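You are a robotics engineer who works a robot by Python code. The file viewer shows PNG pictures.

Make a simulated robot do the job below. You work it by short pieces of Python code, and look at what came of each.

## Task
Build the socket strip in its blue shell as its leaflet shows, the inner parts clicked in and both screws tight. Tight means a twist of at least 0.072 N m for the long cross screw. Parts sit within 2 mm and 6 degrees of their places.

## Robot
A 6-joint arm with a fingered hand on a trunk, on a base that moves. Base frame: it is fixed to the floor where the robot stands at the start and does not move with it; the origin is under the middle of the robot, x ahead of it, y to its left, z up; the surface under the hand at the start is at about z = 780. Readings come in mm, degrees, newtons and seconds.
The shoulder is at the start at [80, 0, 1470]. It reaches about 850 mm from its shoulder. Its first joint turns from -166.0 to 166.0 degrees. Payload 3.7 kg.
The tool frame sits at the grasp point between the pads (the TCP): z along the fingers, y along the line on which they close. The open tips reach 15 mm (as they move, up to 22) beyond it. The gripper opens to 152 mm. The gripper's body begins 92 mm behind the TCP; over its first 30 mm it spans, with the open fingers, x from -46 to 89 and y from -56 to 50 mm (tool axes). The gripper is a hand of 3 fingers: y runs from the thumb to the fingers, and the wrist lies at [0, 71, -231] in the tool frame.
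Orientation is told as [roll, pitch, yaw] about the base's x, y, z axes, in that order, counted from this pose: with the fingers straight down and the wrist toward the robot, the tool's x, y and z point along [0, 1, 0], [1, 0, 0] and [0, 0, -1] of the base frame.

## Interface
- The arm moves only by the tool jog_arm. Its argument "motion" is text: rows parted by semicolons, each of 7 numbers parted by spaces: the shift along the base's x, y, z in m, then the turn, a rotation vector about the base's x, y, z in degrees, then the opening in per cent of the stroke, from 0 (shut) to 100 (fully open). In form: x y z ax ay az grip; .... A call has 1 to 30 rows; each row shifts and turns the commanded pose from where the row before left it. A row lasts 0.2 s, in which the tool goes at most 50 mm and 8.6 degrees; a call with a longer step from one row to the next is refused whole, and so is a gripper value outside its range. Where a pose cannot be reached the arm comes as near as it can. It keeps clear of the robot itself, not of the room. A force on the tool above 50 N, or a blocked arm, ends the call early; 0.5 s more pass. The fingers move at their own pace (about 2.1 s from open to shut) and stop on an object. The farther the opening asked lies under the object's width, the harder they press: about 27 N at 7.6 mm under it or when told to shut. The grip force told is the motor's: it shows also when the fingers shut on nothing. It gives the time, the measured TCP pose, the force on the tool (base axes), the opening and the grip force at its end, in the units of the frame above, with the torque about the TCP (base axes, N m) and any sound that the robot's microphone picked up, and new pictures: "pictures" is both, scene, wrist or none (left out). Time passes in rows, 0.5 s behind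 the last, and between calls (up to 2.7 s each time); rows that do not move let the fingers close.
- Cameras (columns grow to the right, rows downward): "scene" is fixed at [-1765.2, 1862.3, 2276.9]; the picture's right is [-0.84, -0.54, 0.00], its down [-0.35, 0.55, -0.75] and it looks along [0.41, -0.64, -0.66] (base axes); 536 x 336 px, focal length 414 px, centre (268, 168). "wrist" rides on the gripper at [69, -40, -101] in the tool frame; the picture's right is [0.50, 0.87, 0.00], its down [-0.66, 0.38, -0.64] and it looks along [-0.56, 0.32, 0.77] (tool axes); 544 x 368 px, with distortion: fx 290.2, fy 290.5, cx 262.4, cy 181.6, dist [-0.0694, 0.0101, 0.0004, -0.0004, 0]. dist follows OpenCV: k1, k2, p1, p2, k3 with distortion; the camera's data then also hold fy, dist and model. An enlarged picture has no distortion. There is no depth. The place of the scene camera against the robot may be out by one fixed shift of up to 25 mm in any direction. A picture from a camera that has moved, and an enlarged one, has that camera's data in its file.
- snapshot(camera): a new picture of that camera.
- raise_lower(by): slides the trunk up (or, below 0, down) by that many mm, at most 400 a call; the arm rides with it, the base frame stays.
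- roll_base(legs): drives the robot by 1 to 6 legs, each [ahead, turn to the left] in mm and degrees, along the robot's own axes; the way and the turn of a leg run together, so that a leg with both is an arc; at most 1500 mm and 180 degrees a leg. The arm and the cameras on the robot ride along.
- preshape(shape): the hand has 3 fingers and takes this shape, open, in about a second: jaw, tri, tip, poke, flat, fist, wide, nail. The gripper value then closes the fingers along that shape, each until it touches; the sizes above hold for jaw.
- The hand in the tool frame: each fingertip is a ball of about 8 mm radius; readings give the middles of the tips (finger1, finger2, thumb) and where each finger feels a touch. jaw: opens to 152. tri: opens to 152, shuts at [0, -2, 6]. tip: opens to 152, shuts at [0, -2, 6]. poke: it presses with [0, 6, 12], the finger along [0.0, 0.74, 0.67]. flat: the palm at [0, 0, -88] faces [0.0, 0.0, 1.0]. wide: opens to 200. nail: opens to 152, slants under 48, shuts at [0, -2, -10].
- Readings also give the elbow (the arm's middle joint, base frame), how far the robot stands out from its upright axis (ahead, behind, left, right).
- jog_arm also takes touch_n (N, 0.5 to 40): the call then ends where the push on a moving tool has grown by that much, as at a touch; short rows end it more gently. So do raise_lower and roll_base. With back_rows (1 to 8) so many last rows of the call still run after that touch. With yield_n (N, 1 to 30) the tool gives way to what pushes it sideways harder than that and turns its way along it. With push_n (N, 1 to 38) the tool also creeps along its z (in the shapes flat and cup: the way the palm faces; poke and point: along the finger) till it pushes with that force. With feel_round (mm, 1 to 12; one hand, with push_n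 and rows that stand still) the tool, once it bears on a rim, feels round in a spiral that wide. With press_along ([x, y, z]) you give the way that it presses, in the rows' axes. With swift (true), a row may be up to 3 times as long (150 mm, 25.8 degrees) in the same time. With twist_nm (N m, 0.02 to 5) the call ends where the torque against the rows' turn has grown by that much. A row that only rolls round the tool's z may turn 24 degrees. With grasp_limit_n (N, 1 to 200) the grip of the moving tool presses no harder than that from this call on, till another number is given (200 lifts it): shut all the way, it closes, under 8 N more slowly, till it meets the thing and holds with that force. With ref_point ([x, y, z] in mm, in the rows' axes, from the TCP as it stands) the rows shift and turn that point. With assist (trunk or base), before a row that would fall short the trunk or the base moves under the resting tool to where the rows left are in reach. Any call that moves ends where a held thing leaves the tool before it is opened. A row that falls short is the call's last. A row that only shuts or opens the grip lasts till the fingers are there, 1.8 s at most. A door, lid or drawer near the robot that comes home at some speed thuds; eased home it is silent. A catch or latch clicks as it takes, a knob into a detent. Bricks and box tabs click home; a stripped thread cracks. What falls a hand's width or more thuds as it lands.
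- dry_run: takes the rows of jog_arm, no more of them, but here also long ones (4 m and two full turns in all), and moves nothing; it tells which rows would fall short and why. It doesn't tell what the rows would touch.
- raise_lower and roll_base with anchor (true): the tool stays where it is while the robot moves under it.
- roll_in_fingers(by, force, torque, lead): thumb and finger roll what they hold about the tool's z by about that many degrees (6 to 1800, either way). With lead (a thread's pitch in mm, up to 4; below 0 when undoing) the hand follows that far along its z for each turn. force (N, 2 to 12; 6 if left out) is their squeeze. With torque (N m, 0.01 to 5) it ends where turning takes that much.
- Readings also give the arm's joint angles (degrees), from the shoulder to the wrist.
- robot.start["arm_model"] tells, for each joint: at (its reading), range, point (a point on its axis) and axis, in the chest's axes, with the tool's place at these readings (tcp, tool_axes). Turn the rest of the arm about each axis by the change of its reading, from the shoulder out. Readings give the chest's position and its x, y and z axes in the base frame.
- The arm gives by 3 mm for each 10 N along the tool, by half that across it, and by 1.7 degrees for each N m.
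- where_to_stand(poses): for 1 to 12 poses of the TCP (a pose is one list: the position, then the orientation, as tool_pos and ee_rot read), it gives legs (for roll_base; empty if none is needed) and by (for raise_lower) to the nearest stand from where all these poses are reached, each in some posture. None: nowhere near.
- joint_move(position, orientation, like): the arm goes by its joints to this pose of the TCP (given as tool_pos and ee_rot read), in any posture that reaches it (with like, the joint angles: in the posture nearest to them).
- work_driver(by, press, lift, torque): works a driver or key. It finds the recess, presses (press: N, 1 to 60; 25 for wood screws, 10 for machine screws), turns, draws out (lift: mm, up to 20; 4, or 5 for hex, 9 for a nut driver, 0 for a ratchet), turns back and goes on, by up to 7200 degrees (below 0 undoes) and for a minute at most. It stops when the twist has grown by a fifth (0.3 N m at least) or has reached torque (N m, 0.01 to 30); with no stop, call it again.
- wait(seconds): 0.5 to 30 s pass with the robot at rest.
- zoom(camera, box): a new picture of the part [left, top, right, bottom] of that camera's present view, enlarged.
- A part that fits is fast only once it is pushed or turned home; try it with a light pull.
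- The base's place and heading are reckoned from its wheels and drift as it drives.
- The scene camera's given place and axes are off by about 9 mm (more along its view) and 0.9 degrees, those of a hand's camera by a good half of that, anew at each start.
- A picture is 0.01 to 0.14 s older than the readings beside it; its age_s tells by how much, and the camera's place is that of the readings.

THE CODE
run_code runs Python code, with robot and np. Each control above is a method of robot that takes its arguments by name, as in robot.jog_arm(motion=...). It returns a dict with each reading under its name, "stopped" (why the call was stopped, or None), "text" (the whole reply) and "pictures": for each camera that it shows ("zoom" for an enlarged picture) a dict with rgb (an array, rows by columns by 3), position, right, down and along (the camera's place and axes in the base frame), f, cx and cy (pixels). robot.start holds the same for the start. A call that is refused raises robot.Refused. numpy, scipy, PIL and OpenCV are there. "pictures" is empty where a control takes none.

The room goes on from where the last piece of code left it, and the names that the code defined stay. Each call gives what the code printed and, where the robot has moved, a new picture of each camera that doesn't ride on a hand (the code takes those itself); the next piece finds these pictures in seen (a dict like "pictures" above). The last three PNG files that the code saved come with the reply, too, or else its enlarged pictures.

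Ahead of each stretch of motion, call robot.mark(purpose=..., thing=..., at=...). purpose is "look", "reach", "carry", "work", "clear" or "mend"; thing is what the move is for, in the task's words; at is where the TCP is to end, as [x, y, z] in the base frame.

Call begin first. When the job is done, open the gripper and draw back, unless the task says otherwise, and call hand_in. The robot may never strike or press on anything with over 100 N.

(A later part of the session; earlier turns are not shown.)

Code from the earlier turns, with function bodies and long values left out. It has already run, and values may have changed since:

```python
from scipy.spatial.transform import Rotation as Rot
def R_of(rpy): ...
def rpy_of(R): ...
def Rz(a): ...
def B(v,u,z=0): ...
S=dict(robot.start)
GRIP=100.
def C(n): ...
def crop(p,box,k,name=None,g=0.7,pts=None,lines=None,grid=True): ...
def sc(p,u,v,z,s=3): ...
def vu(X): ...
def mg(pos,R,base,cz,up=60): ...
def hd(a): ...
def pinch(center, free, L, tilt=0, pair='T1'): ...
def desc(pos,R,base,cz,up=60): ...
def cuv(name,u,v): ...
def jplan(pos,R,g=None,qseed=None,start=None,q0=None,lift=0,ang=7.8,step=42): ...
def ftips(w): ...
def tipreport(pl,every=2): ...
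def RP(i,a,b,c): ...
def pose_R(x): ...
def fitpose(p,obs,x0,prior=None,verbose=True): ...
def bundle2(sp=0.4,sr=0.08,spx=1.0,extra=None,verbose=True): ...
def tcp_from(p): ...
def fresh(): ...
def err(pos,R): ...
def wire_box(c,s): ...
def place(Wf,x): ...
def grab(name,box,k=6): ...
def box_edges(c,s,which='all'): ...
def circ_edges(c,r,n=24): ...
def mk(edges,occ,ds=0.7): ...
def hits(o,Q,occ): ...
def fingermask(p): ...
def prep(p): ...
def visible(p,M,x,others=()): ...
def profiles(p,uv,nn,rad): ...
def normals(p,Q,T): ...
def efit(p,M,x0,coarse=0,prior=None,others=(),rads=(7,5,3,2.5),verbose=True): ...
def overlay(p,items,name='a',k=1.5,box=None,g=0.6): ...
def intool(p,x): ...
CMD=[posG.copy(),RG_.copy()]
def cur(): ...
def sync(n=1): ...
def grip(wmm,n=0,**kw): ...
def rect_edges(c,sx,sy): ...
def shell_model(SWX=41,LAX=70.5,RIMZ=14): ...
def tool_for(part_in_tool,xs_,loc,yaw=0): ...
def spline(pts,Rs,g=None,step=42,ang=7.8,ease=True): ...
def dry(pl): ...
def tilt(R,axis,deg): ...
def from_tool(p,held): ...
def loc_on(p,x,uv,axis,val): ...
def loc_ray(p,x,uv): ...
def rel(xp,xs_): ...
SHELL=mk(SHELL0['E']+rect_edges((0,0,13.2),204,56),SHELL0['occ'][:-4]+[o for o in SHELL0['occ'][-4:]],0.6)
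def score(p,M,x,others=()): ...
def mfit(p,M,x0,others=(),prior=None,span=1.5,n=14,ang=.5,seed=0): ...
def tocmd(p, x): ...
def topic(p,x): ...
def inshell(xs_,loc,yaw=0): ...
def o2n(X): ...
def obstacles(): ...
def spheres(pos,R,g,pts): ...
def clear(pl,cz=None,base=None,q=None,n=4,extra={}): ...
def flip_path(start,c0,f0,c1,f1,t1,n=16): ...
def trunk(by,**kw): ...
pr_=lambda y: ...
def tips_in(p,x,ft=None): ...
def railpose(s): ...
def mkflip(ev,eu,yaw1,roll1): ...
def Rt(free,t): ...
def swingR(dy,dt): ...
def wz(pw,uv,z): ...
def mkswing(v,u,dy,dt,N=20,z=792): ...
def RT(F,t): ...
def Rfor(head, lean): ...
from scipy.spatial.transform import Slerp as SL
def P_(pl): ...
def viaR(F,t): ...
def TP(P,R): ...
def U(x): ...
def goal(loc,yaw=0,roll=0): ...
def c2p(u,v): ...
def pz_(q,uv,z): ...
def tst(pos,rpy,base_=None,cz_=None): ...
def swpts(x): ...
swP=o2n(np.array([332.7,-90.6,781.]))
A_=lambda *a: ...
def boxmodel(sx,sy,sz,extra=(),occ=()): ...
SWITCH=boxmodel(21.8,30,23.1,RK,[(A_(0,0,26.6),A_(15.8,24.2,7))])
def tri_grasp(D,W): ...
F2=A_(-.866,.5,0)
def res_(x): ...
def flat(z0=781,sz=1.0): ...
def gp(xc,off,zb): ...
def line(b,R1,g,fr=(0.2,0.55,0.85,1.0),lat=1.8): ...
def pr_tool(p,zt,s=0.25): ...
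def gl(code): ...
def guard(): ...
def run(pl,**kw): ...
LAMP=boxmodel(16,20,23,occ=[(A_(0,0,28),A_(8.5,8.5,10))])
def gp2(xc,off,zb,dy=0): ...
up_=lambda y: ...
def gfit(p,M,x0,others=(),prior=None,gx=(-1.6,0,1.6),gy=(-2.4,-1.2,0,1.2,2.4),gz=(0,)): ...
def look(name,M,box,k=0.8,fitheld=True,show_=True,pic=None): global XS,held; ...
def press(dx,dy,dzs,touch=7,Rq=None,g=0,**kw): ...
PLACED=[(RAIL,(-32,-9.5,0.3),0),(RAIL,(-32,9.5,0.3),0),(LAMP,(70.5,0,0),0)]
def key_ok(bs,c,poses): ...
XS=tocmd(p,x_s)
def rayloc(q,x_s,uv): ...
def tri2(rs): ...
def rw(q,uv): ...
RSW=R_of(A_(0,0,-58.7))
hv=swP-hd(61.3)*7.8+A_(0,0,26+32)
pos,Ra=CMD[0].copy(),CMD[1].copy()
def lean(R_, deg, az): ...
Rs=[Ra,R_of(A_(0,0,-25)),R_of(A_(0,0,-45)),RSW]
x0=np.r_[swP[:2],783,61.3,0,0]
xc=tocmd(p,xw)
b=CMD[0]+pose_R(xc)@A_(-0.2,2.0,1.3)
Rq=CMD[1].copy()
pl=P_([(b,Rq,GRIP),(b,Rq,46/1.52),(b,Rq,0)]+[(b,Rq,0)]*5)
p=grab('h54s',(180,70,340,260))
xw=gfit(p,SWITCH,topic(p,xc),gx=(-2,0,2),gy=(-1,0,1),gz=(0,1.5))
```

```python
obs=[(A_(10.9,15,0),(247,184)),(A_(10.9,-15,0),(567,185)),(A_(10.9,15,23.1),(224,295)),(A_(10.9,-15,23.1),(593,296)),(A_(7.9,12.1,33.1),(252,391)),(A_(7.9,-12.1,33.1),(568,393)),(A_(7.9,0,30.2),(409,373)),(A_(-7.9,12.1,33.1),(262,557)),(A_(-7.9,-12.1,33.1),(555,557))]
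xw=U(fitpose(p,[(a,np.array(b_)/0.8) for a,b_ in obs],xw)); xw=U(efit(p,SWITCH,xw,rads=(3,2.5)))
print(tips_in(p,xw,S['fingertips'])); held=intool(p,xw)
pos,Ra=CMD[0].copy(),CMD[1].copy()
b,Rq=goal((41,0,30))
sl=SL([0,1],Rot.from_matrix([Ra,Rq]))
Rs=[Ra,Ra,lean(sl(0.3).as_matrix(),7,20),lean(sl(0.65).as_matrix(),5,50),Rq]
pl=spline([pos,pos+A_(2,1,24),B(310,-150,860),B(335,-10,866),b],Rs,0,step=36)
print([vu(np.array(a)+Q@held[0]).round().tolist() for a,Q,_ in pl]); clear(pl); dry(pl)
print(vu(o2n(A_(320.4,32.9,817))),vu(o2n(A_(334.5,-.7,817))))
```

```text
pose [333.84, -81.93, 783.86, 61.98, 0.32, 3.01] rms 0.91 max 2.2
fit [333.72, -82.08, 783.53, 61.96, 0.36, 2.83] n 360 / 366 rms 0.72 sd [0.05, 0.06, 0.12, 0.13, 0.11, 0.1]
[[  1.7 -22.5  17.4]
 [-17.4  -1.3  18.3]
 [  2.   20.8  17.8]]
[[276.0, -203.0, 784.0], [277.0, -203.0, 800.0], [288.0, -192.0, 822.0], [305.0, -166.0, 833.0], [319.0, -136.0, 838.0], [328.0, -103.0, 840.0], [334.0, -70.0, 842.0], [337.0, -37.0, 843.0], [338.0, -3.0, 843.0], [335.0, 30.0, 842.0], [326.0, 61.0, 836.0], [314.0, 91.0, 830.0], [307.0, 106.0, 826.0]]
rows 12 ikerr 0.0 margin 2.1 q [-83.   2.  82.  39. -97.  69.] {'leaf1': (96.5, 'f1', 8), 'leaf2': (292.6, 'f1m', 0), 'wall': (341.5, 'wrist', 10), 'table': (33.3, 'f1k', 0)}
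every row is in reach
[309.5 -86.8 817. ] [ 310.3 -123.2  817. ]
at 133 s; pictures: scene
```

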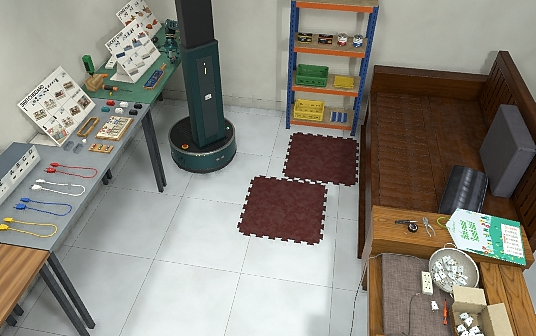

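```python
robot.mark(purpose='carry',thing='switch',at=[float(v) for v in b.round()])
r=run(pl)
p,xh,xs_=look('h55s',SWITCH,(170,0,360,270))
```

```text
{'stopped': None, 'time_s': 135.4, 'tool_pos': [247.4, 209.3, 846.4], 'ee_rot': [2.8, 0.8, -6.4], 'force': [0.4, -0.2, 0.2], 'ft_torque': [-0.01, -0.02, 0.04], 'grip_width': 25.0, 'grip_force': 5.5, 'joint angles': [-83.8, 2.8, 0.0, 81.0, 39.1, -96.0, 69.1]}
   fingertips: [[20.4, 12.5, 6.0], [-6.1, 4.3, 6.1], [-0.4, -24.9, 5.7]]
   touch: [[16.2, 7.2, 6.2], [-1.5, 0.2, 5.0], [2.4, -20.6, 6.4]]
   joints allow a turn about the tool's z of: [90.0, -50.0]
  reading-cmd vuz [ 0.6  3.9 -2.5]
h55s (1664, 1200, 3) 15 tiles axes spread 0.0
fit [242.56, 218.55, 823.83, 113.59, -0.68, 0.22] n 322 / 332 rms 0.78 sd [0.06, 0.07, 0.13, 0.13, 0.12, 0.11]
scores [4.41, 4.07, 3.98, 3.21, 3.09, 2.93, 2.57, 2.57]
fit [259.48, 179.14, 794.12, 113.34, 0.03, -0.28] n 880 / 955 rms 0.59 sd [0.02, 0.03, 0.07, 0.01, 0.14, 0.06]
part in shell: xyz [43.04, -0.06, 29.5] rot xyz [-0.71, 0.5, 0.26]
XS [260.26, 175.03, 796.15, 113.11, 0.24, -0.38]
at 135 s; pictures: scene, a.png
```

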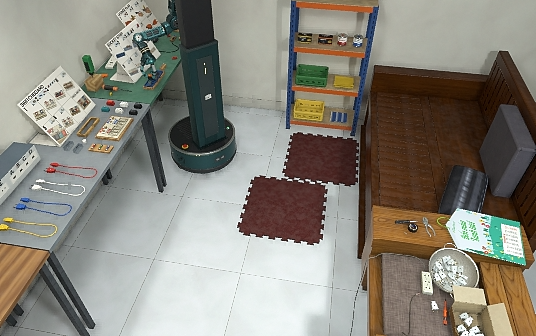

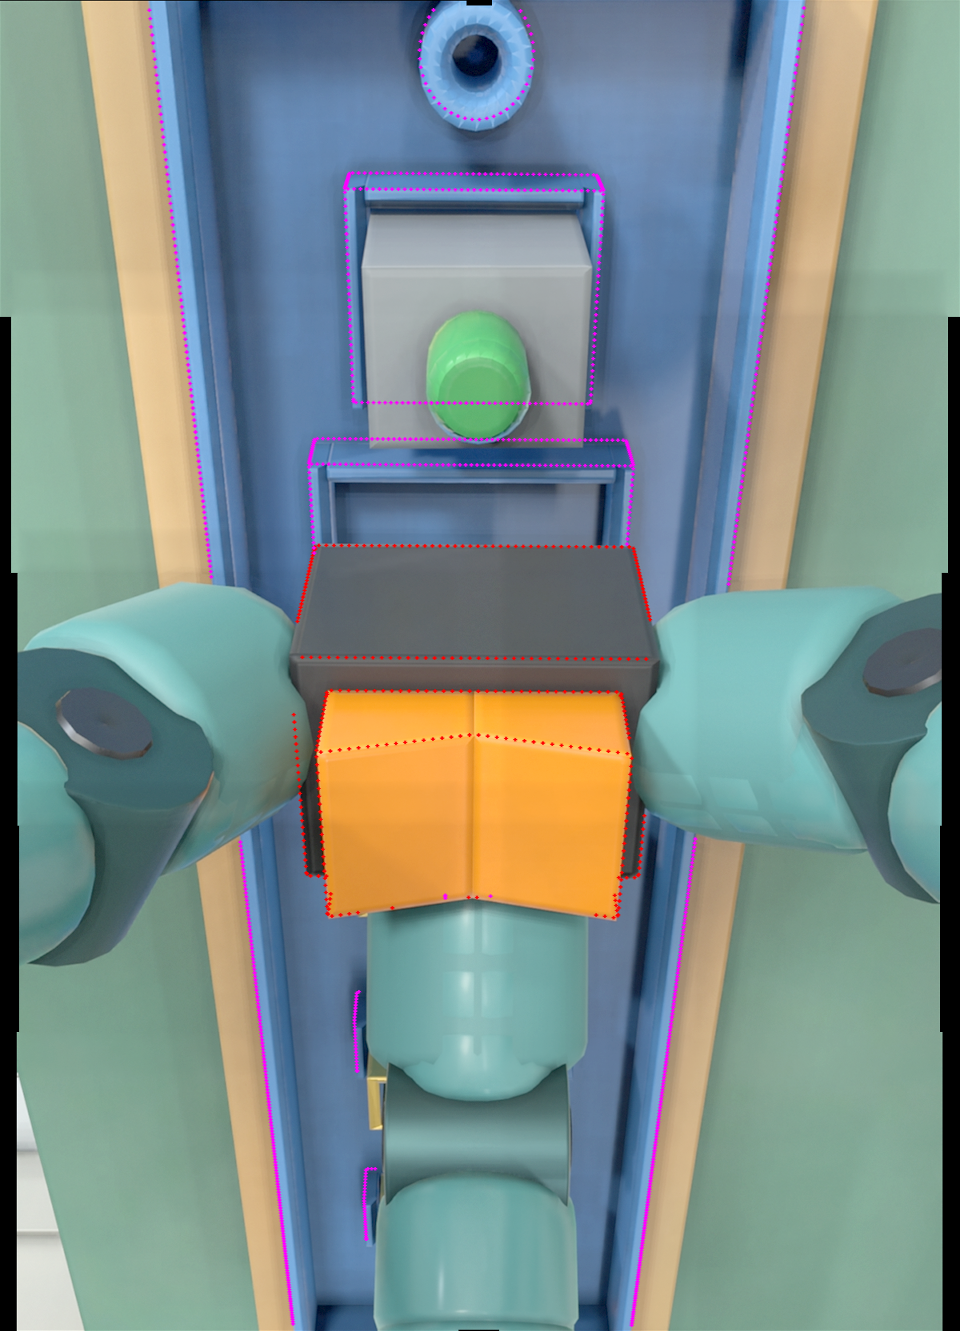

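```python
def pin(name,uv,fing,half=11.5):
    q=C(name); o,d=rw(q,uv); Rt_=R_of(q['rpy']); o=Rt_.T@(o-q['tp']); d=Rt_.T@d
    rad={'th':A_(0,-1,0),'f1':A_(.866,.5,0)}[fing]; tg=np.cross(rad,[0,0,1]); tg*=np.sign(tg@o)
    t=(half-tg@o)/(tg@d); P=o+t*d; return round(float(P@rad),1),round(float(P[2]),1)
print('r12.6',pin('h43s',(128/1.3,372/1.3),'th'))
print('r16.4',pin('h45s',(92,373),'th'))
print('r24.9',pin('h55s',(102/.8,722/.8),'th'))
print('r29',pin('h44s',(43/.8,243/.8),'th'))
print('r-4',pin('h36s',(707/.7,437/.7),'f1'))
print('r-10',pin('h25s',(760,568),'f1'))
print('r56',pin('h37s',(175,608),'th'))
Pm=SHELL['P'].copy()
m1=(abs(Pm[:,0]-70.5)<10.3)&(abs(Pm[:,1])<12.6)&(Pm[:,2]<8.3); m2=(abs(Pm[:,0]-41)<13.3)&(abs(Pm[:,1])<17.6)&(Pm[:,2]<8.3)
print(m1.sum(),m2.sum(),Pm[m1].min(0),Pm[m1].max(0),Pm[m2].min(0),Pm[m2].max(0))
Pm[m1,0]=70.55+(Pm[m1,0]-70.5)*1.05; Pm[m1,1]*=25/24.6; Pm[m2,0]=41+(Pm[m2,0]-41)*27/26; Pm[m2,1]*=35/34.6
SHELL0=SHELL; SHELL=dict(SHELL); SHELL['P']=Pm
p,xh,xs_=look('h55s',SWITCH,None,pic=p)
```

```text
r12.6 (26.0, -19.7)
r16.4 (30.1, -19.4)
r24.9 (36.2, -19.9)
r29 (39.2, -19.6)
r-4 (18.0, -16.2)
r-10 (9.9, -17.8)
r56 (58.9, -21.9)
348 452 [ 60.5 -12.3   0. ] [80.5 12.3  8. ] [ 28.  -17.3   0. ] [54.  17.3  8. ]
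fit [242.57, 218.54, 823.83, 113.61, -0.68, 0.23] n 321 / 331 rms 0.76 sd [0.06, 0.07, 0.13, 0.13, 0.12, 0.11]
scores [4.22, 4.06, 3.82, 3.3, 3.25, 3.22, 3.01, 2.99]
fit [259.72, 178.61, 794.03, 113.33, 0.01, -0.23] n 862 / 939 rms 0.6 sd [0.02, 0.03, 0.07, 0.01, 0.13, 0.06]
part in shell: xyz [43.58, -0.05, 29.62] rot xyz [-0.7, 0.46, 0.28]
XS [260.5, 174.51, 796.06, 113.1, 0.22, -0.33]
at 135 s; pictures: a.png
```

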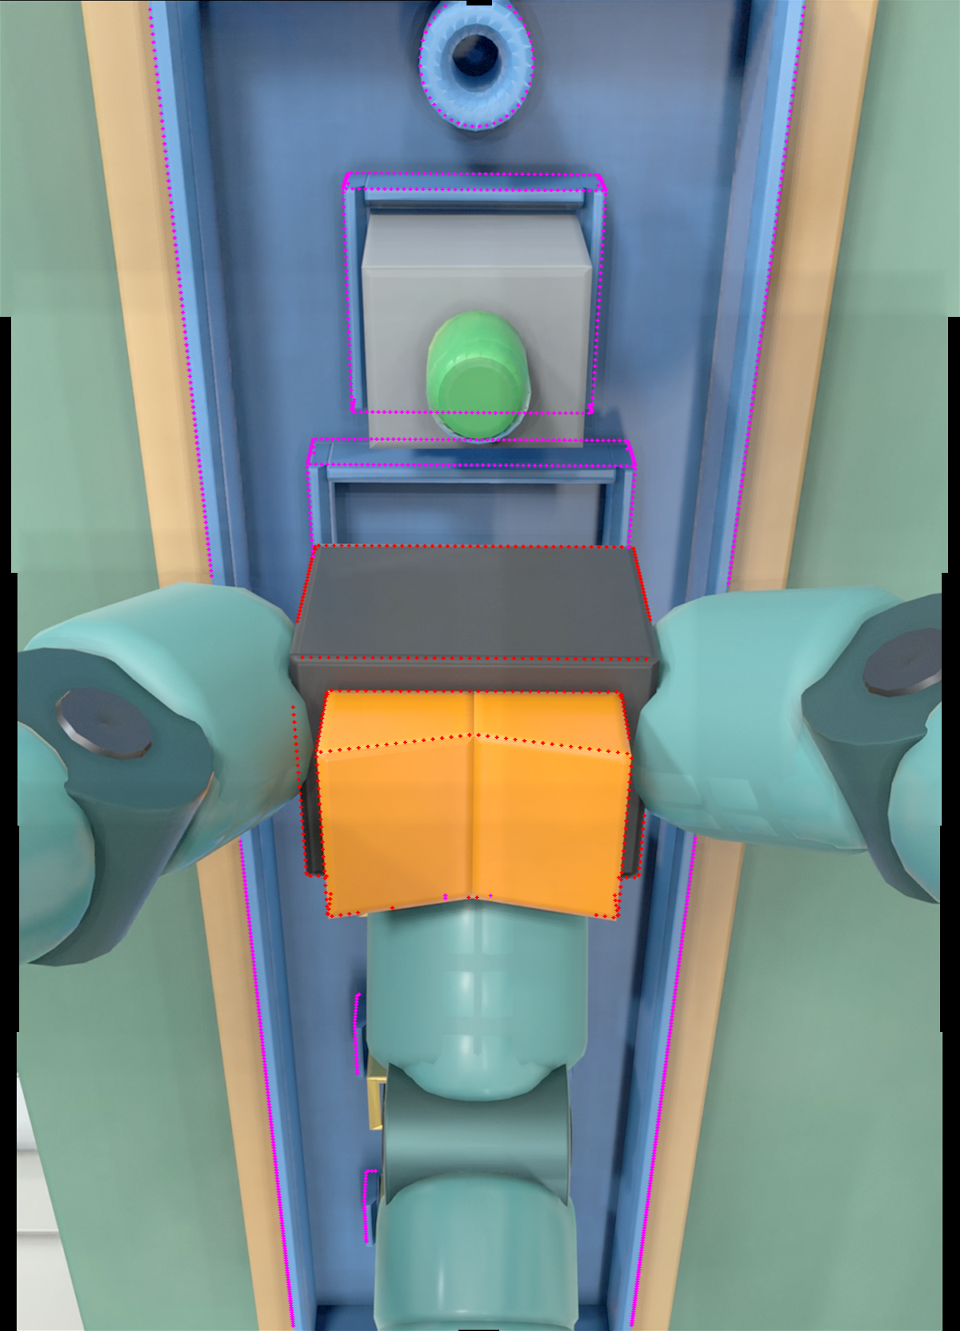

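```python
XS[4:]=0
b,Rq=goal((41.2,0,11))
pl=line(b,Rq,0,fr=(0.25,0.6,0.87,1.0),lat=3)
robot.mark(purpose='carry',thing='switch',at=[float(v) for v in b.round()])
r=run(pl,touch_n=4)
p,xh,xs_=look('h56s',SWITCH,(170,0,360,270))
```

```text
{'stopped': None, 'time_s': 136.8, 'tool_pos': [251.5, 204.7, 828.9], 'ee_rot': [3.1, 1.6, -6.9], 'force': [-0.4, -0.7, -0.1], 'ft_torque': [0.0, 0.0, 0.01], 'grip_width': 24.0, 'grip_force': 6.3, 'joint angles': [-82.3, 3.4, 0.0, 76.0, 39.5, -93.3, 65.6]}
   fingertips: [[20.4, 12.5, 6.0], [-6.4, 4.4, 6.1], [-0.4, -24.9, 5.7]]
   touch: [[17.0, 6.7, 5.8], [-0.7, 0.9, 6.9], [2.8, -20.4, 6.4]]
   joints allow a turn about the tool's z of: [90.0, -250.0]
  reading-cmd vuz [ 2.6  0.3 -1.1]
h56s (1664, 1200, 3) 15 tiles axes spread 0.0
fit [245.74, 215.06, 805.69, 112.8, -0.36, -1.14] n 327 / 336 rms 0.75 sd [0.06, 0.07, 0.13, 0.13, 0.12, 0.11]
scores [4.11, 3.74, 3.63, 3.21, 2.92, 2.73, 1.41, 1.4]
fit [260.11, 178.19, 794.14, 113.24, 0.01, -0.3] n 812 / 838 rms 0.59 sd [0.02, 0.03, 0.06, 0.01, 0.13, 0.05]
part in shell: xyz [39.61, -1.34, 11.34] rot xyz [-0.37, -0.84, -0.43]
XS [258.89, 175.61, 795.39, 113.38, 0.08, 0.11]
at 137 s; pictures: scene, a.png
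```

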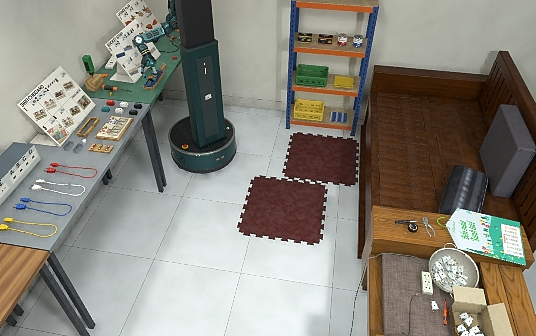

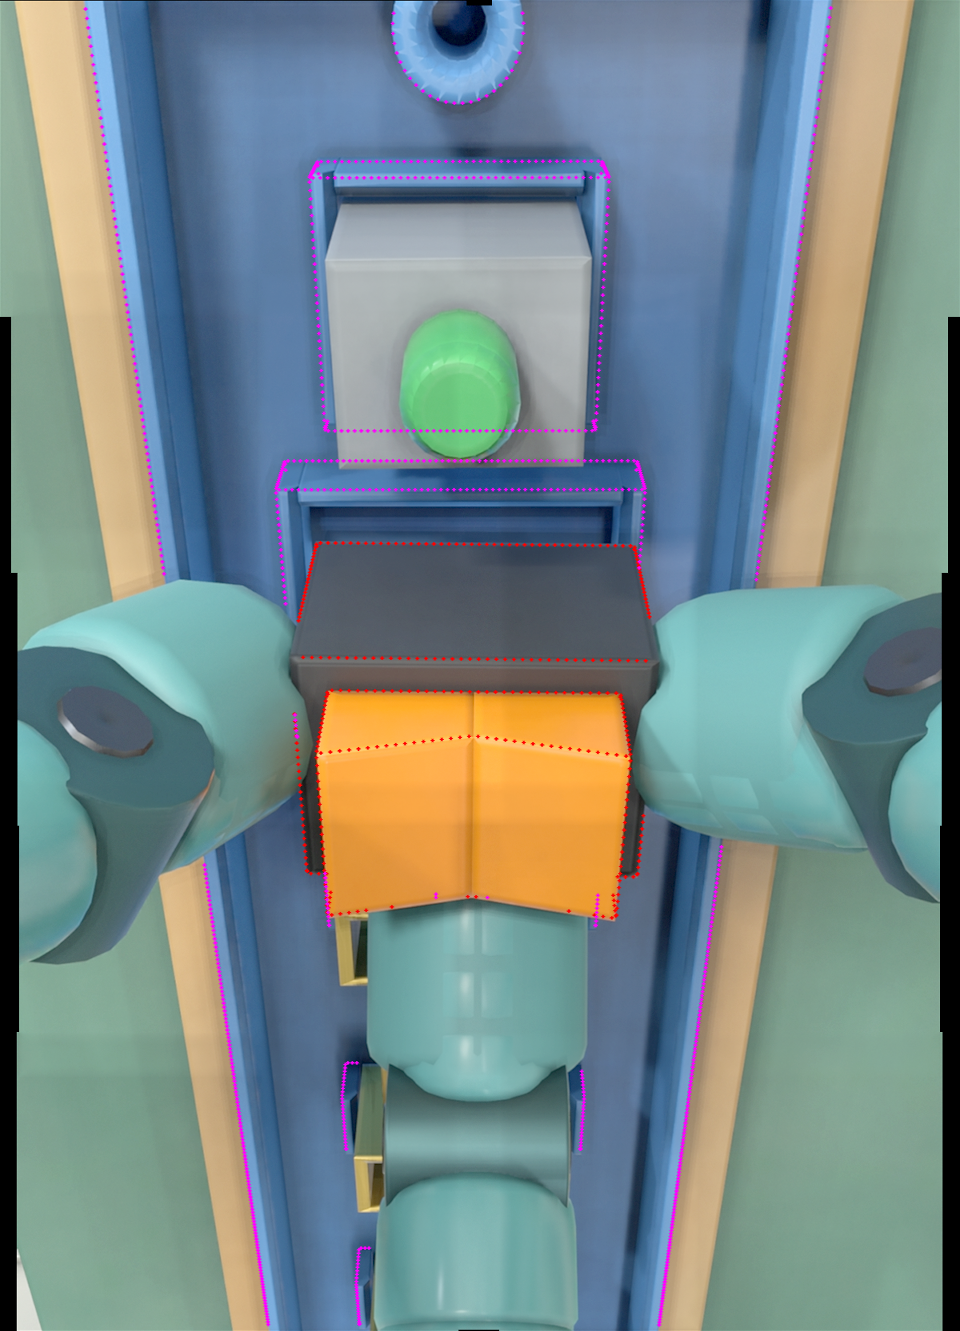

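```python
robot.mark(purpose='work',thing='switch',at=[float(v) for v in goal((41,0,1.7))[0].round()])
Rq=Rz(0.3)@tilt(CMD[1],pose_R(XS)[:,1],0.6)
r=press(1.45,1.1,(0.5,2,3.8,5.6,7.4,9,10.2,11.2),touch=6,Rq=Rq)
XS0=XS.copy()
p,xh,xs_=look('h57s',SWITCH,(170,0,360,270))
```

```text
{'stopped': "stopped in row 8: the force on the tool changed by as much as was asked; the commanded pose now lies on the row's line, as far along as the tool got", 'time_s': 138.8, 'tool_pos': [247.6, 205.7, 822.3], 'ee_rot': [2.6, 1.3, -6.5], 'force': [1.3, 0.5, 1.5], 'ft_torque': [-0.02, 0.03, 0.01], 'grip_width': 24.7, 'grip_force': 8.5, 'joint angles': [-83.1, 4.0, 0.0, 74.0, 39.1, -92.1, 65.2]}
   fingertips: [[20.2, 13.1, 5.5], [-6.0, 4.4, 5.8], [0.2, -23.2, 5.7]]
   touch: [[17.2, 7.3, 5.1], [-1.1, 0.1, 6.3], [3.2, -19.1, 6.0]]
   joints allow a turn about the tool's z of: [90.0, -260.0]
   stopped in row 8: the force on the tool changed by as much as was asked; the commanded pose now lies on the row's line, as far along as the tool got
  reading-cmd vuz [0.5 1.1 3.4]
h57s (1664, 1200, 3) 15 tiles axes spread 0.0
fit [243.42, 214.08, 799.95, 113.76, -0.32, -0.15] n 316 / 347 rms 0.61 sd [0.05, 0.06, 0.13, 0.12, 0.11, 0.1]
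scores [4.09, 3.93, 3.6, 2.8, 2.42, 1.98, 1.78, 1.6]
fit [259.7, 176.39, 794.24, 113.36, 0.02, -0.2] n 774 / 816 rms 0.68 sd [0.02, 0.02, 0.06, 0.01, 0.13, 0.05]
part in shell: xyz [41.08, 0.01, 5.56] rot xyz [-0.34, 0.05, 0.41]
XS [259.46, 176.88, 793.97, 113.29, -0.04, -0.21]
at 139 s; pictures: scene, a.png
```

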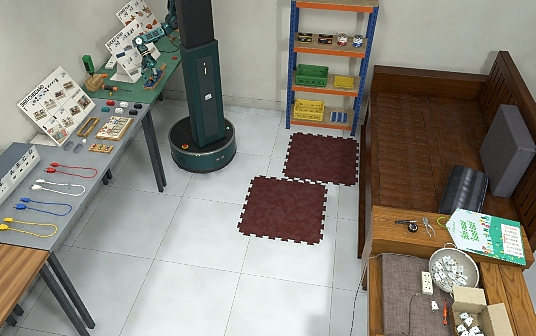

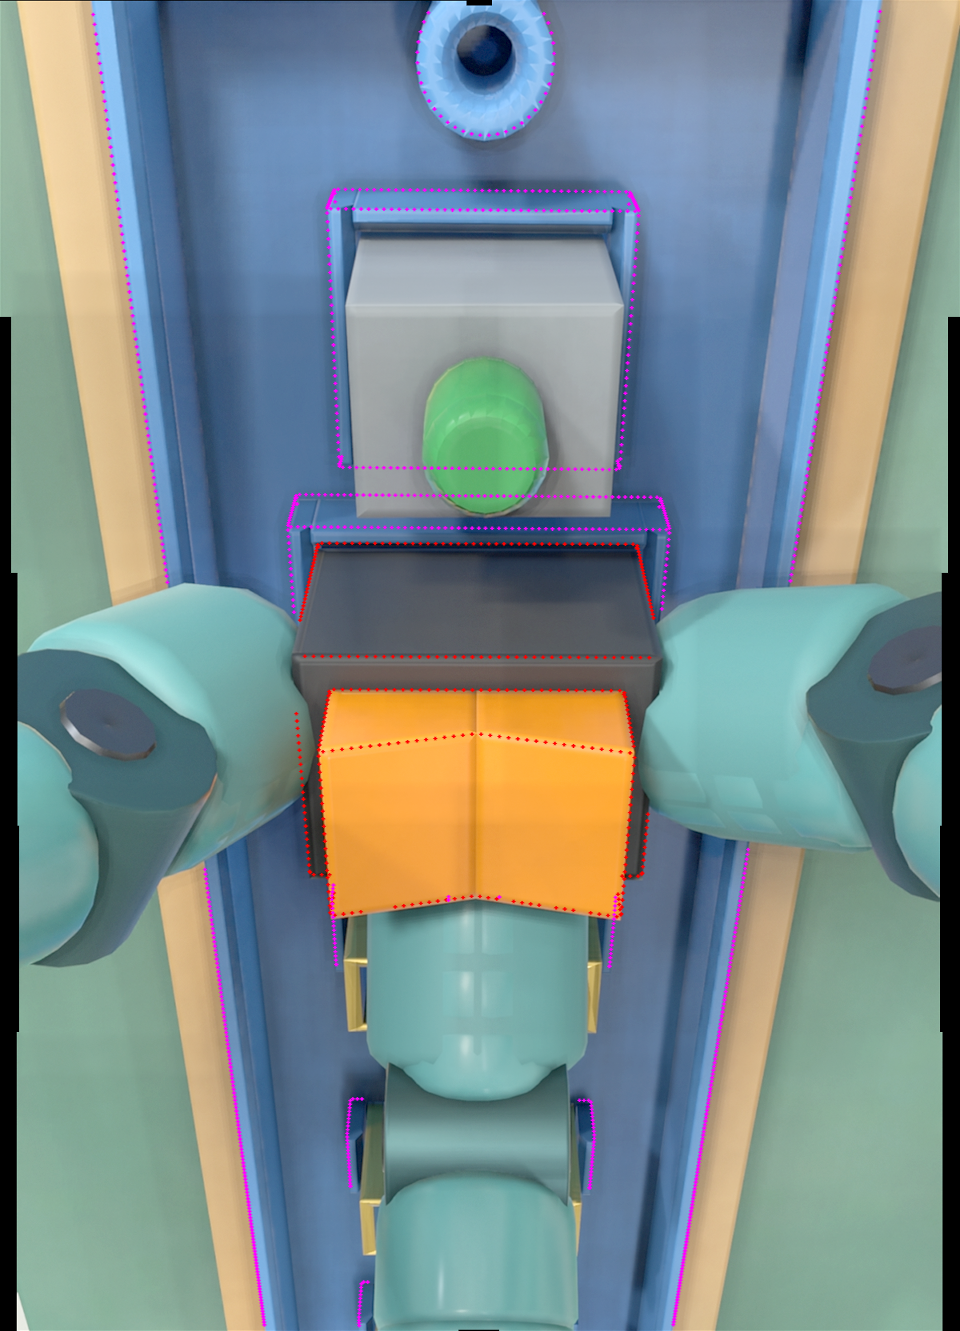

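```python
pl=P_([(CMD[0].copy(),CMD[1].copy(),0)]*3)
r=run(pl,push_n=10,feel_round=1.2,press_along=[0,0,-1])
p,xh,xs_=look('h58s',SWITCH,(170,0,360,270),fitheld=False,show_=False)
xh=U(efit(p,SWITCH,xh,others=[(SHELL,xs_)],rads=(5,3,2.5))); rel(xh,xs_); overlay(p,[(SWITCH,xh),(SHELL,xs_)],'a',0.8)
print(tips_in(p,xs_,S['fingertips']))
```

```text
{'stopped': None, 'time_s': 155.9, 'tool_pos': [249.5, 205.8, 819.0], 'ee_rot': [2.5, 1.1, -6.5], 'force': [0.9, 1.9, 8.0], 'ft_torque': [-0.06, -0.02, 0.01], 'grip_width': 25.0, 'grip_force': 7.7, 'joint angles': [-83.2, 4.3, 0.0, 72.9, 39.1, -91.5, 64.8]}
   mean force: [0.68, -0.28, 4.99]
   fingertips: [[20.2, 13.1, 5.5], [-5.2, 3.2, 4.7], [0.2, -23.2, 5.7]]
   touch: [[17.9, 7.3, 5.2], [-9.2, 4.8, 3.7], [3.1, -19.8, 6.0]]
   joints allow a turn about the tool's z of: [90.0, -260.0]
   the tool went since the first touch: [-0.1, -0.1, -2.3]
  reading-cmd vuz [ 1.8 -0.1 -3.6]
h58s (1664, 1200, 3) 15 tiles axes spread 0.0
scores [3.77, 3.62, 3.6, 2.73, 2.62, 2.36, 2.3, 2.29]
fit [259.77, 175.65, 793.11, 113.26, 0.01, -0.26] n 835 / 897 rms 0.74 sd [0.02, 0.02, 0.06, 0.01, 0.13, 0.05]
part in shell: xyz [43.15, -0.03, 2.75] rot xyz [-0.28, 0.2, 0.39]
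XS [260.88, 175.58, 793.16, 113.25, -0.14, -0.22]
fit [242.58, 215.66, 795.74, 113.69, -0.27, -0.89] n 261 / 338 rms 0.95 sd [0.07, 0.08, 0.16, 0.17, 0.16, 0.13]
part in shell: xyz [43.56, -0.0, 2.44] rot xyz [-0.28, -0.63, 0.43]
[[ 44.1 -22.   20.7]
 [ 27.   -0.8  20.7]
 [ 44.8  19.4  20.5]]
at 156 s; pictures: scene, a.png
```

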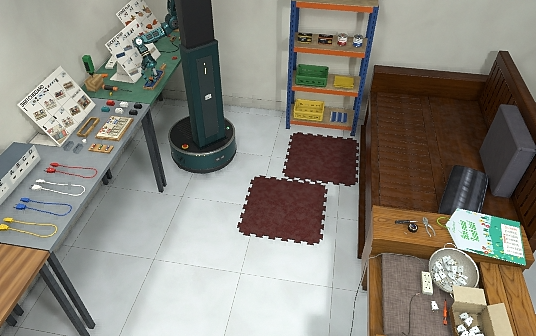

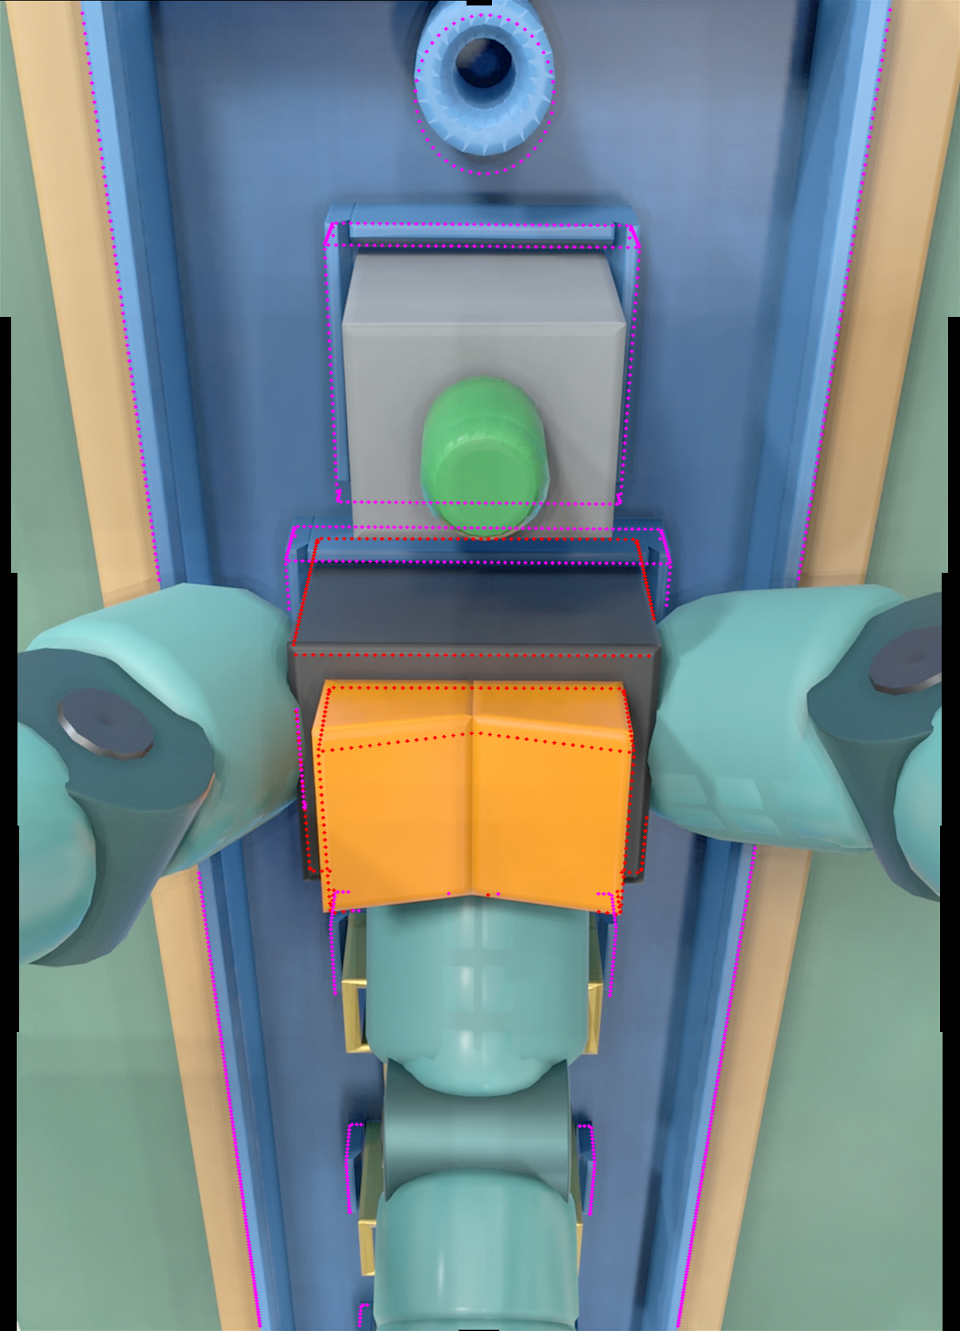

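```python
x0=xs_.copy(); x0[:3]+=pose_R(x0)@A_(2,0,0.5)
xs_=gfit(p,SHELL,x0,others=[(SWITCH,xh),(LAMP,np.array(inshell(x0,(70.2,0,1.7),0)))],prior=lambda y: np.array([y[4]/0.15,y[5]/0.3]),gx=(-0.7,0,0.7),gy=(0,))
crop(p,(330,620,870,1180),2,'a',g=0.55)
```

```text
scores [3.83, 3.78, 3.66]
fit [259.16, 177.05, 793.22, 113.26, 0.04, -0.17] n 847 / 913 rms 0.69 sd [0.02, 0.02, 0.05, 0.01, 0.13, 0.05]
at 156 s; pictures: a.png
```

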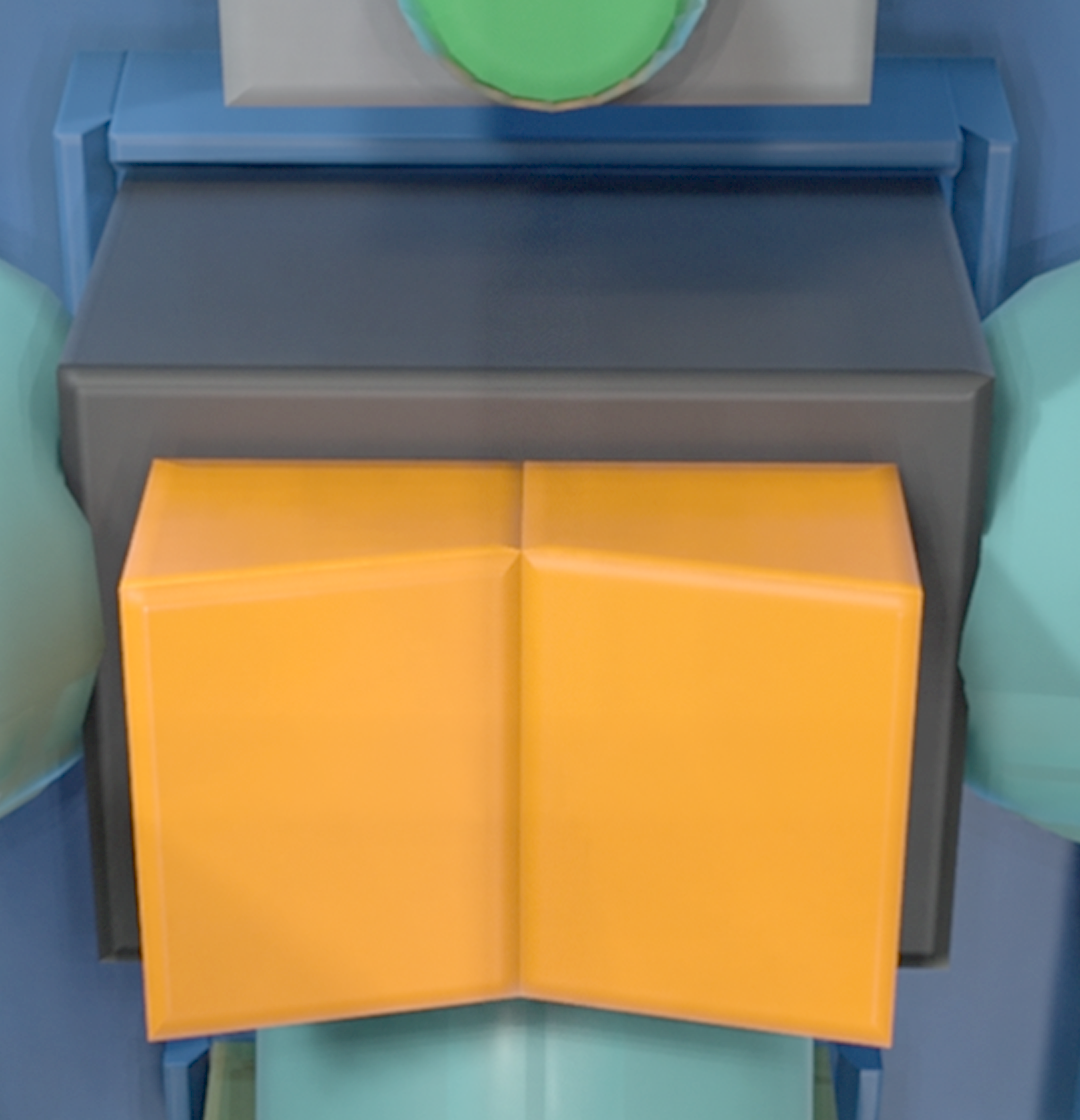

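```python
def clk(name,lst): return [(A_(*a),np.array(cuv(name,*b_))) for a,b_ in lst]
obs=clk('a',[((10.9,15,23.1),(59,366)),((10.9,-15,23.1),(994,373)),((7.9,12.1,33.1),(119,584)),((7.9,-12.1,33.1),(924,589)),((7.9,0,30.2),(521,547)),((-7.9,12.1,33.1),(148,1042)),((-7.9,-12.1,33.1),(891,1047)),((-10.9,15,23.1),(100,962)),((-10.9,-15,23.1),(949,967)),((7.9,12.1,23.1),(154,460)),((7.9,-12.1,23.1),(896,464)),((-7.9,0,30.2),(520,996))])
xw=U(fitpose(p,obs,xh)); rel(xw,xs_)
xw2=U(efit(p,SWITCH,xw,others=[(SHELL,xs_)],rads=(3,2.5))); rel(xw2,xs_)
overlay(p,[(SWITCH,xw2),(SHELL,xs_)],'a',0.8)
print(tips_in(p,xs_,S['fingertips'])); print(tips_in(p,xs_,S['touch']))
```

```text
pose [243.29, 214.1, 797.82, 113.72, -0.81, 6.33] rms 1.36 max 3.6
part in shell: xyz [40.31, -0.04, 4.48] rot xyz [-0.84, 6.5, 0.46]
fit [243.17, 214.33, 797.75, 113.69, -0.82, 5.81] n 286 / 296 rms 0.76 sd [0.06, 0.1, 0.13, 0.13, 0.11, 0.21]
part in shell: xyz [40.57, -0.02, 4.41] rot xyz [-0.86, 5.98, 0.43]
[[ 42.5 -22.   20.6]
 [ 25.4  -0.8  20.6]
 [ 43.2  19.4  20.5]]
[[ 43.4 -15.8  21. ]
 [ 21.1  -0.2  21.4]
 [ 44.1  15.   20.2]]
at 156 s; pictures: a.png
```

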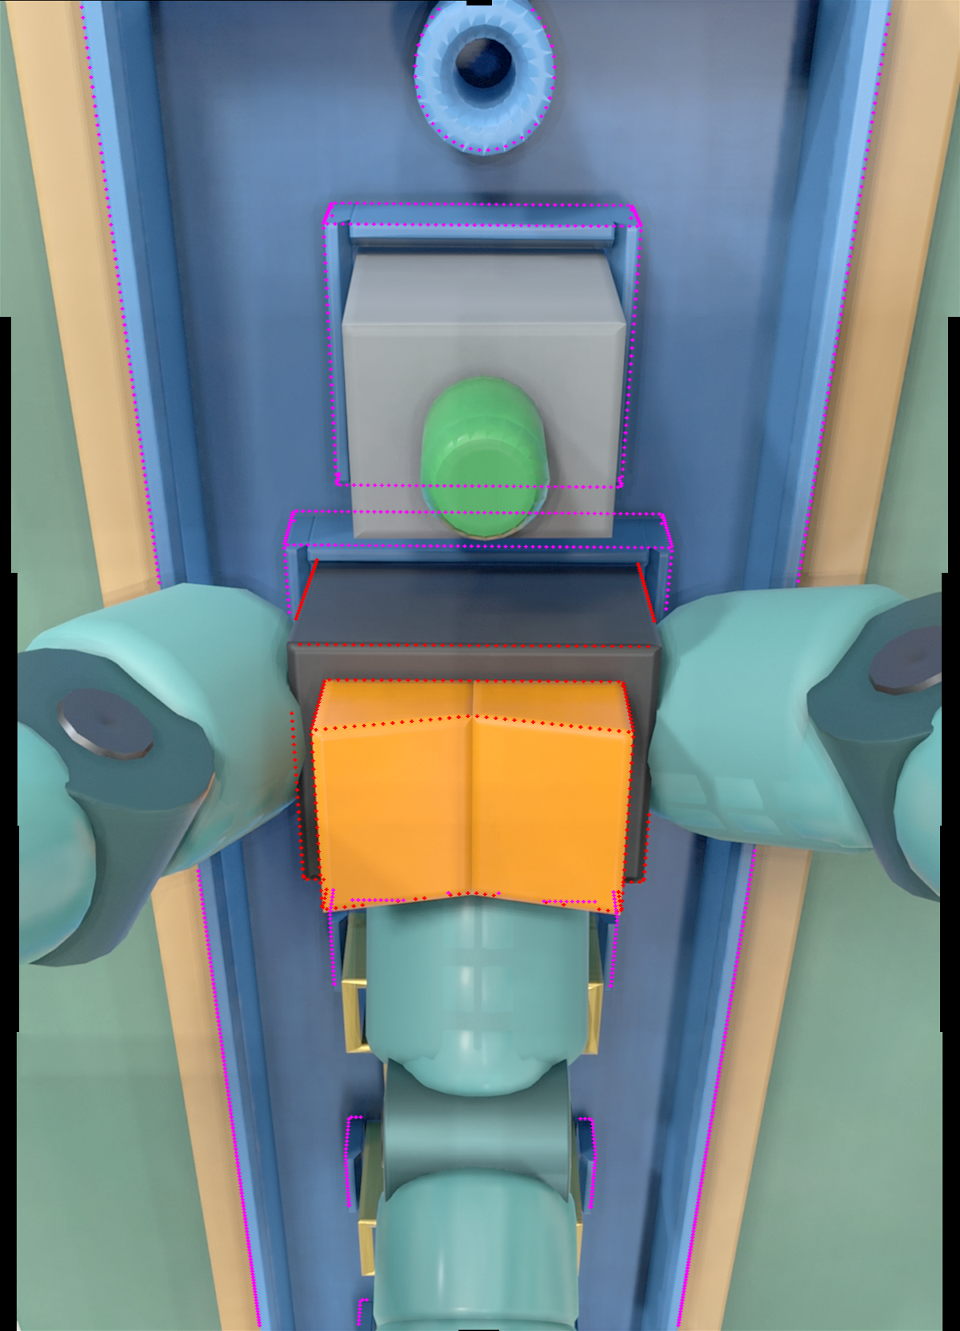

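```python
held=intool(p,xw2)
CMD[0]=(np.array(S['tool_pos'])+p['tp'])/2-A_(0,0,2.3); CMD[1]=R_of((np.array(S['ee_rot'])+p['rpy'])/2)
c=CMD[0].copy(); Rq=CMD[1].copy(); eX=hd(XS[3])
pl=P_([(c+eX*dx+A_(0,0,dz),Rq,0) for dx,dz in ((0,2),(0.3,3.6),(1.0,3.6),(1.4,3.4),(1.4,2.2),(1.4,1),(1.4,0),(1.4,-1),(1.4,-1.8),(1.4,-1.8),(1.4,-1.8))])
robot.mark(purpose='mend',thing='switch',at=[float(v) for v in pl[-1][0].round()])
r=run(pl)
print('force in shell',(Rz(XS[3]).T@np.array(S['mean force'])).round(1))
def look2(name,M,box,x_s0,k=0.8):
    p=grab(name,box); xh=from_tool(p,held)
    oth=[(M,xh)]+[(m,np.array(inshell(x_s0,l,y),float)) for m,l,y in PLACED]
    x_s=gfit(p,SHELL,x_s0,others=oth,prior=lambda y: np.array([y[4]/0.15,y[5]/0.3]),gx=(-2.4,-1.2,0,1.2,2.4),gy=(-1.2,0,1.2))
    res=[]
    for pit in (-6,-3,0,3):
        for dz in (0,1):
            c_=xh[:3]+pose_R(xh)@A_(0,0,17); x_=xh.copy(); x_[5]+=pit; x_[:3]=c_-pose_R(x_)@A_(0,0,17-dz)
            y=U(efit(p,M,x_,others=[(SHELL,x_s)],verbose=False)); res.append((score(p,M,y,[(SHELL,x_s)]),y))
    res.sort(key=lambda t:-t[0]); xh=res[0][1]; print([round(a,2) for a,_ in res])
    rel(xh,x_s); overlay(p,[(M,xh),(SHELL,x_s)],'a',k); print(tips_in(p,x_s,S['fingertips']))
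    return p,xh,x_s
p,xh,xs_=look2('h59s',SWITCH,(170,0,360,270),A_(259.6,176.8,794.2,113.3,0,0))
```

```text
{'stopped': None, 'time_s': 158.6, 'tool_pos': [247.9, 206.5, 819.5], 'ee_rot': [2.6, 1.1, -6.5], 'force': [2.0, -1.1, 11.5], 'ft_torque': [-0.08, -0.03, -0.01], 'grip_width': 25.6, 'grip_force': 7.5, 'joint angles': [-83.4, 4.4, 0.0, 72.7, 39.0, -91.2, 64.9]}
   mean force: [1.55, -0.98, 12.07]
   fingertips: [[20.2, 13.1, 5.5], [-5.2, 3.2, 4.7], [0.2, -23.2, 5.7]]
   touch: [[16.7, 7.0, 5.4], [-9.5, 6.3, 3.2], [2.9, -19.9, 5.6]]
   joints allow a turn about the tool's z of: [90.0, -260.0]
  reading-cmd vuz [ 0.7 -1.1  4.7]
force in shell [-1.5 -1.  12.1]
h59s (1664, 1200, 3) 15 tiles axes spread 0.0
scores [3.35, 3.02, 2.93, 2.92, 2.86, 2.66, 2.61, 2.52]
fit [260.41, 176.11, 794.52, 113.25, -0.0, -0.23] n 804 / 881 rms 0.72 sd [0.02, 0.02, 0.06, 0.01, 0.13, 0.05]
[4.34, 4.26, 3.96, 3.87, 3.61, 2.74, 2.74, 1.41]
part in shell: xyz [41.32, -0.02, 4.19] rot xyz [-1.43, 4.93, 0.42]
[[ 42.9 -21.7  20.5]
 [ 25.8  -0.4  20.4]
 [ 43.6  19.8  20.1]]
at 159 s; pictures: scene, a.png
```

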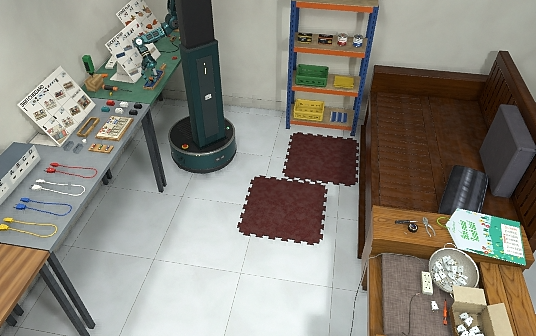

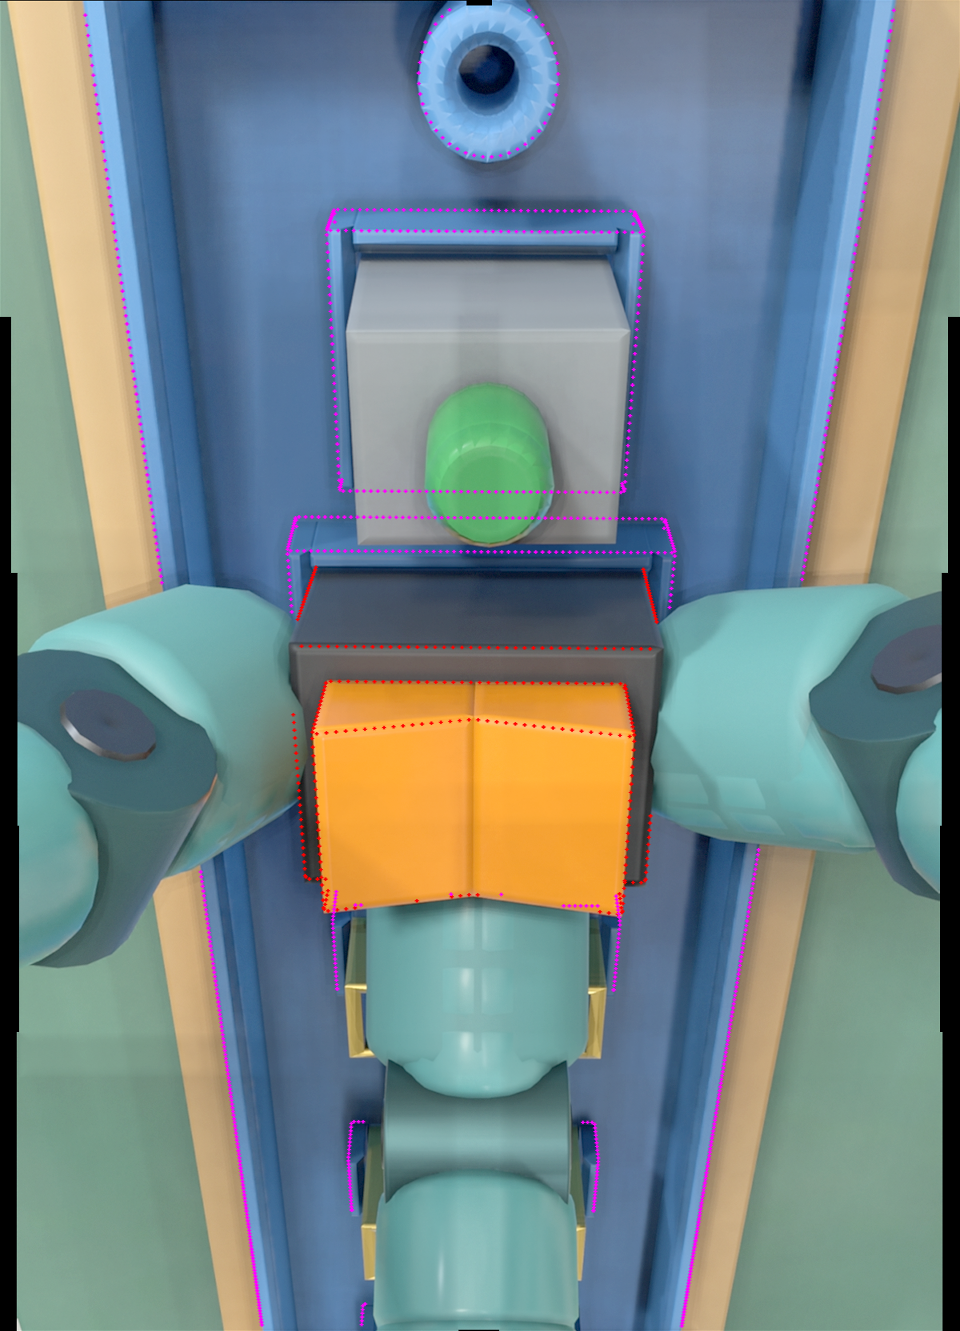

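```python
held=intool(p,xh)
def link_clear(r,th,piv,obst,dpl=12.0):
    # 2D (X,z). piv: side-ball line; axis is dpl behind it; th: forward tilt in deg
    sl_=np.radians(np.interp(r,[-10,-4,7,12.6,16.4,25,29,56],[48,45,32,28,28,24,21,6]))
    c,s=np.cos(np.radians(th)),np.sin(np.radians(th)); T_=np.array([[c,s],[-s,c]])
    ball=np.array([-(dpl+r),0]); ax_=np.array([-np.sin(sl_),np.cos(sl_)])
    best=1e9
    for t in np.linspace(0,28,29):
        P=np.array(piv)+T_@(ball+ax_*t); rad=np.interp(t,[0,14,28],[9.3,12,12])
        best=min(best,min(np.linalg.norm(P-o) for o in obst)-rad)
    return best
ob_=[A_(4.5,25),A_(7.5,25),A_(8.5,22),A_(3.5,22),A_(12,17)]
print(link_clear(6,-2.8,(43.2,20.3),ob_,11.6))
for dx in (0,2):
  for th in (-3,3,9,15,21,27,33):
    rs=[r for r in range(4,34) if link_clear(r,th,(43.2+dx,20.8),ob_)<0]
    print(dx,th,'max r',rs[0]-1 if rs else 'any', round(min(link_clear(r,th,(43.2+dx,20.8),ob_) for r in range(4,31)),1))
eY=pose_R(XS)[:,1]
pivT=(A_(20.2,13.1,5.5)+A_(0.2,-23.2,5.7))/2
for th in (15,30):
    Rq=Rot.from_rotvec(eY*np.radians(th)).as_matrix()@CMD[1]; P=CMD[0]+CMD[1]@pivT+A_(0,0,4.5)
    print(th,(Rq@F2)[2],tst(P-Rq@pivT,rpy_of(Rq)),tst(P-Rq@pivT+A_(0,0,25),rpy_of(Rq)))
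```

```text
-0.6019993393650758
0 -3 max r 4 -10.3
0 3 max r 9 -9.3
0 9 max r 13 -7.9
0 15 max r 15 -4.1
0 21 max r 20 -0.4
0 27 max r any 3.2
0 33 max r any 6.6
2 -3 max r 7 -10.3
2 3 max r 11 -9.4
2 9 max r 15 -7.5
2 15 max r 18 -3.6
2 21 max r any 0.3
2 27 max r any 4.1
2 33 max r any 7.7
15 0.21125528243948116 ([-91, 12, 64, 31, -93, 79], 0.0) ([-91, 11, 72, 31, -99, 82], 0.0)
30 0.4570267153493917 ([-97, 25, 41, 24, -91, 87], 0.0) ([-97, 22, 53, 25, -99, 91], 0.0)
at 159 s; pictures: none, as the robot has not moved
```

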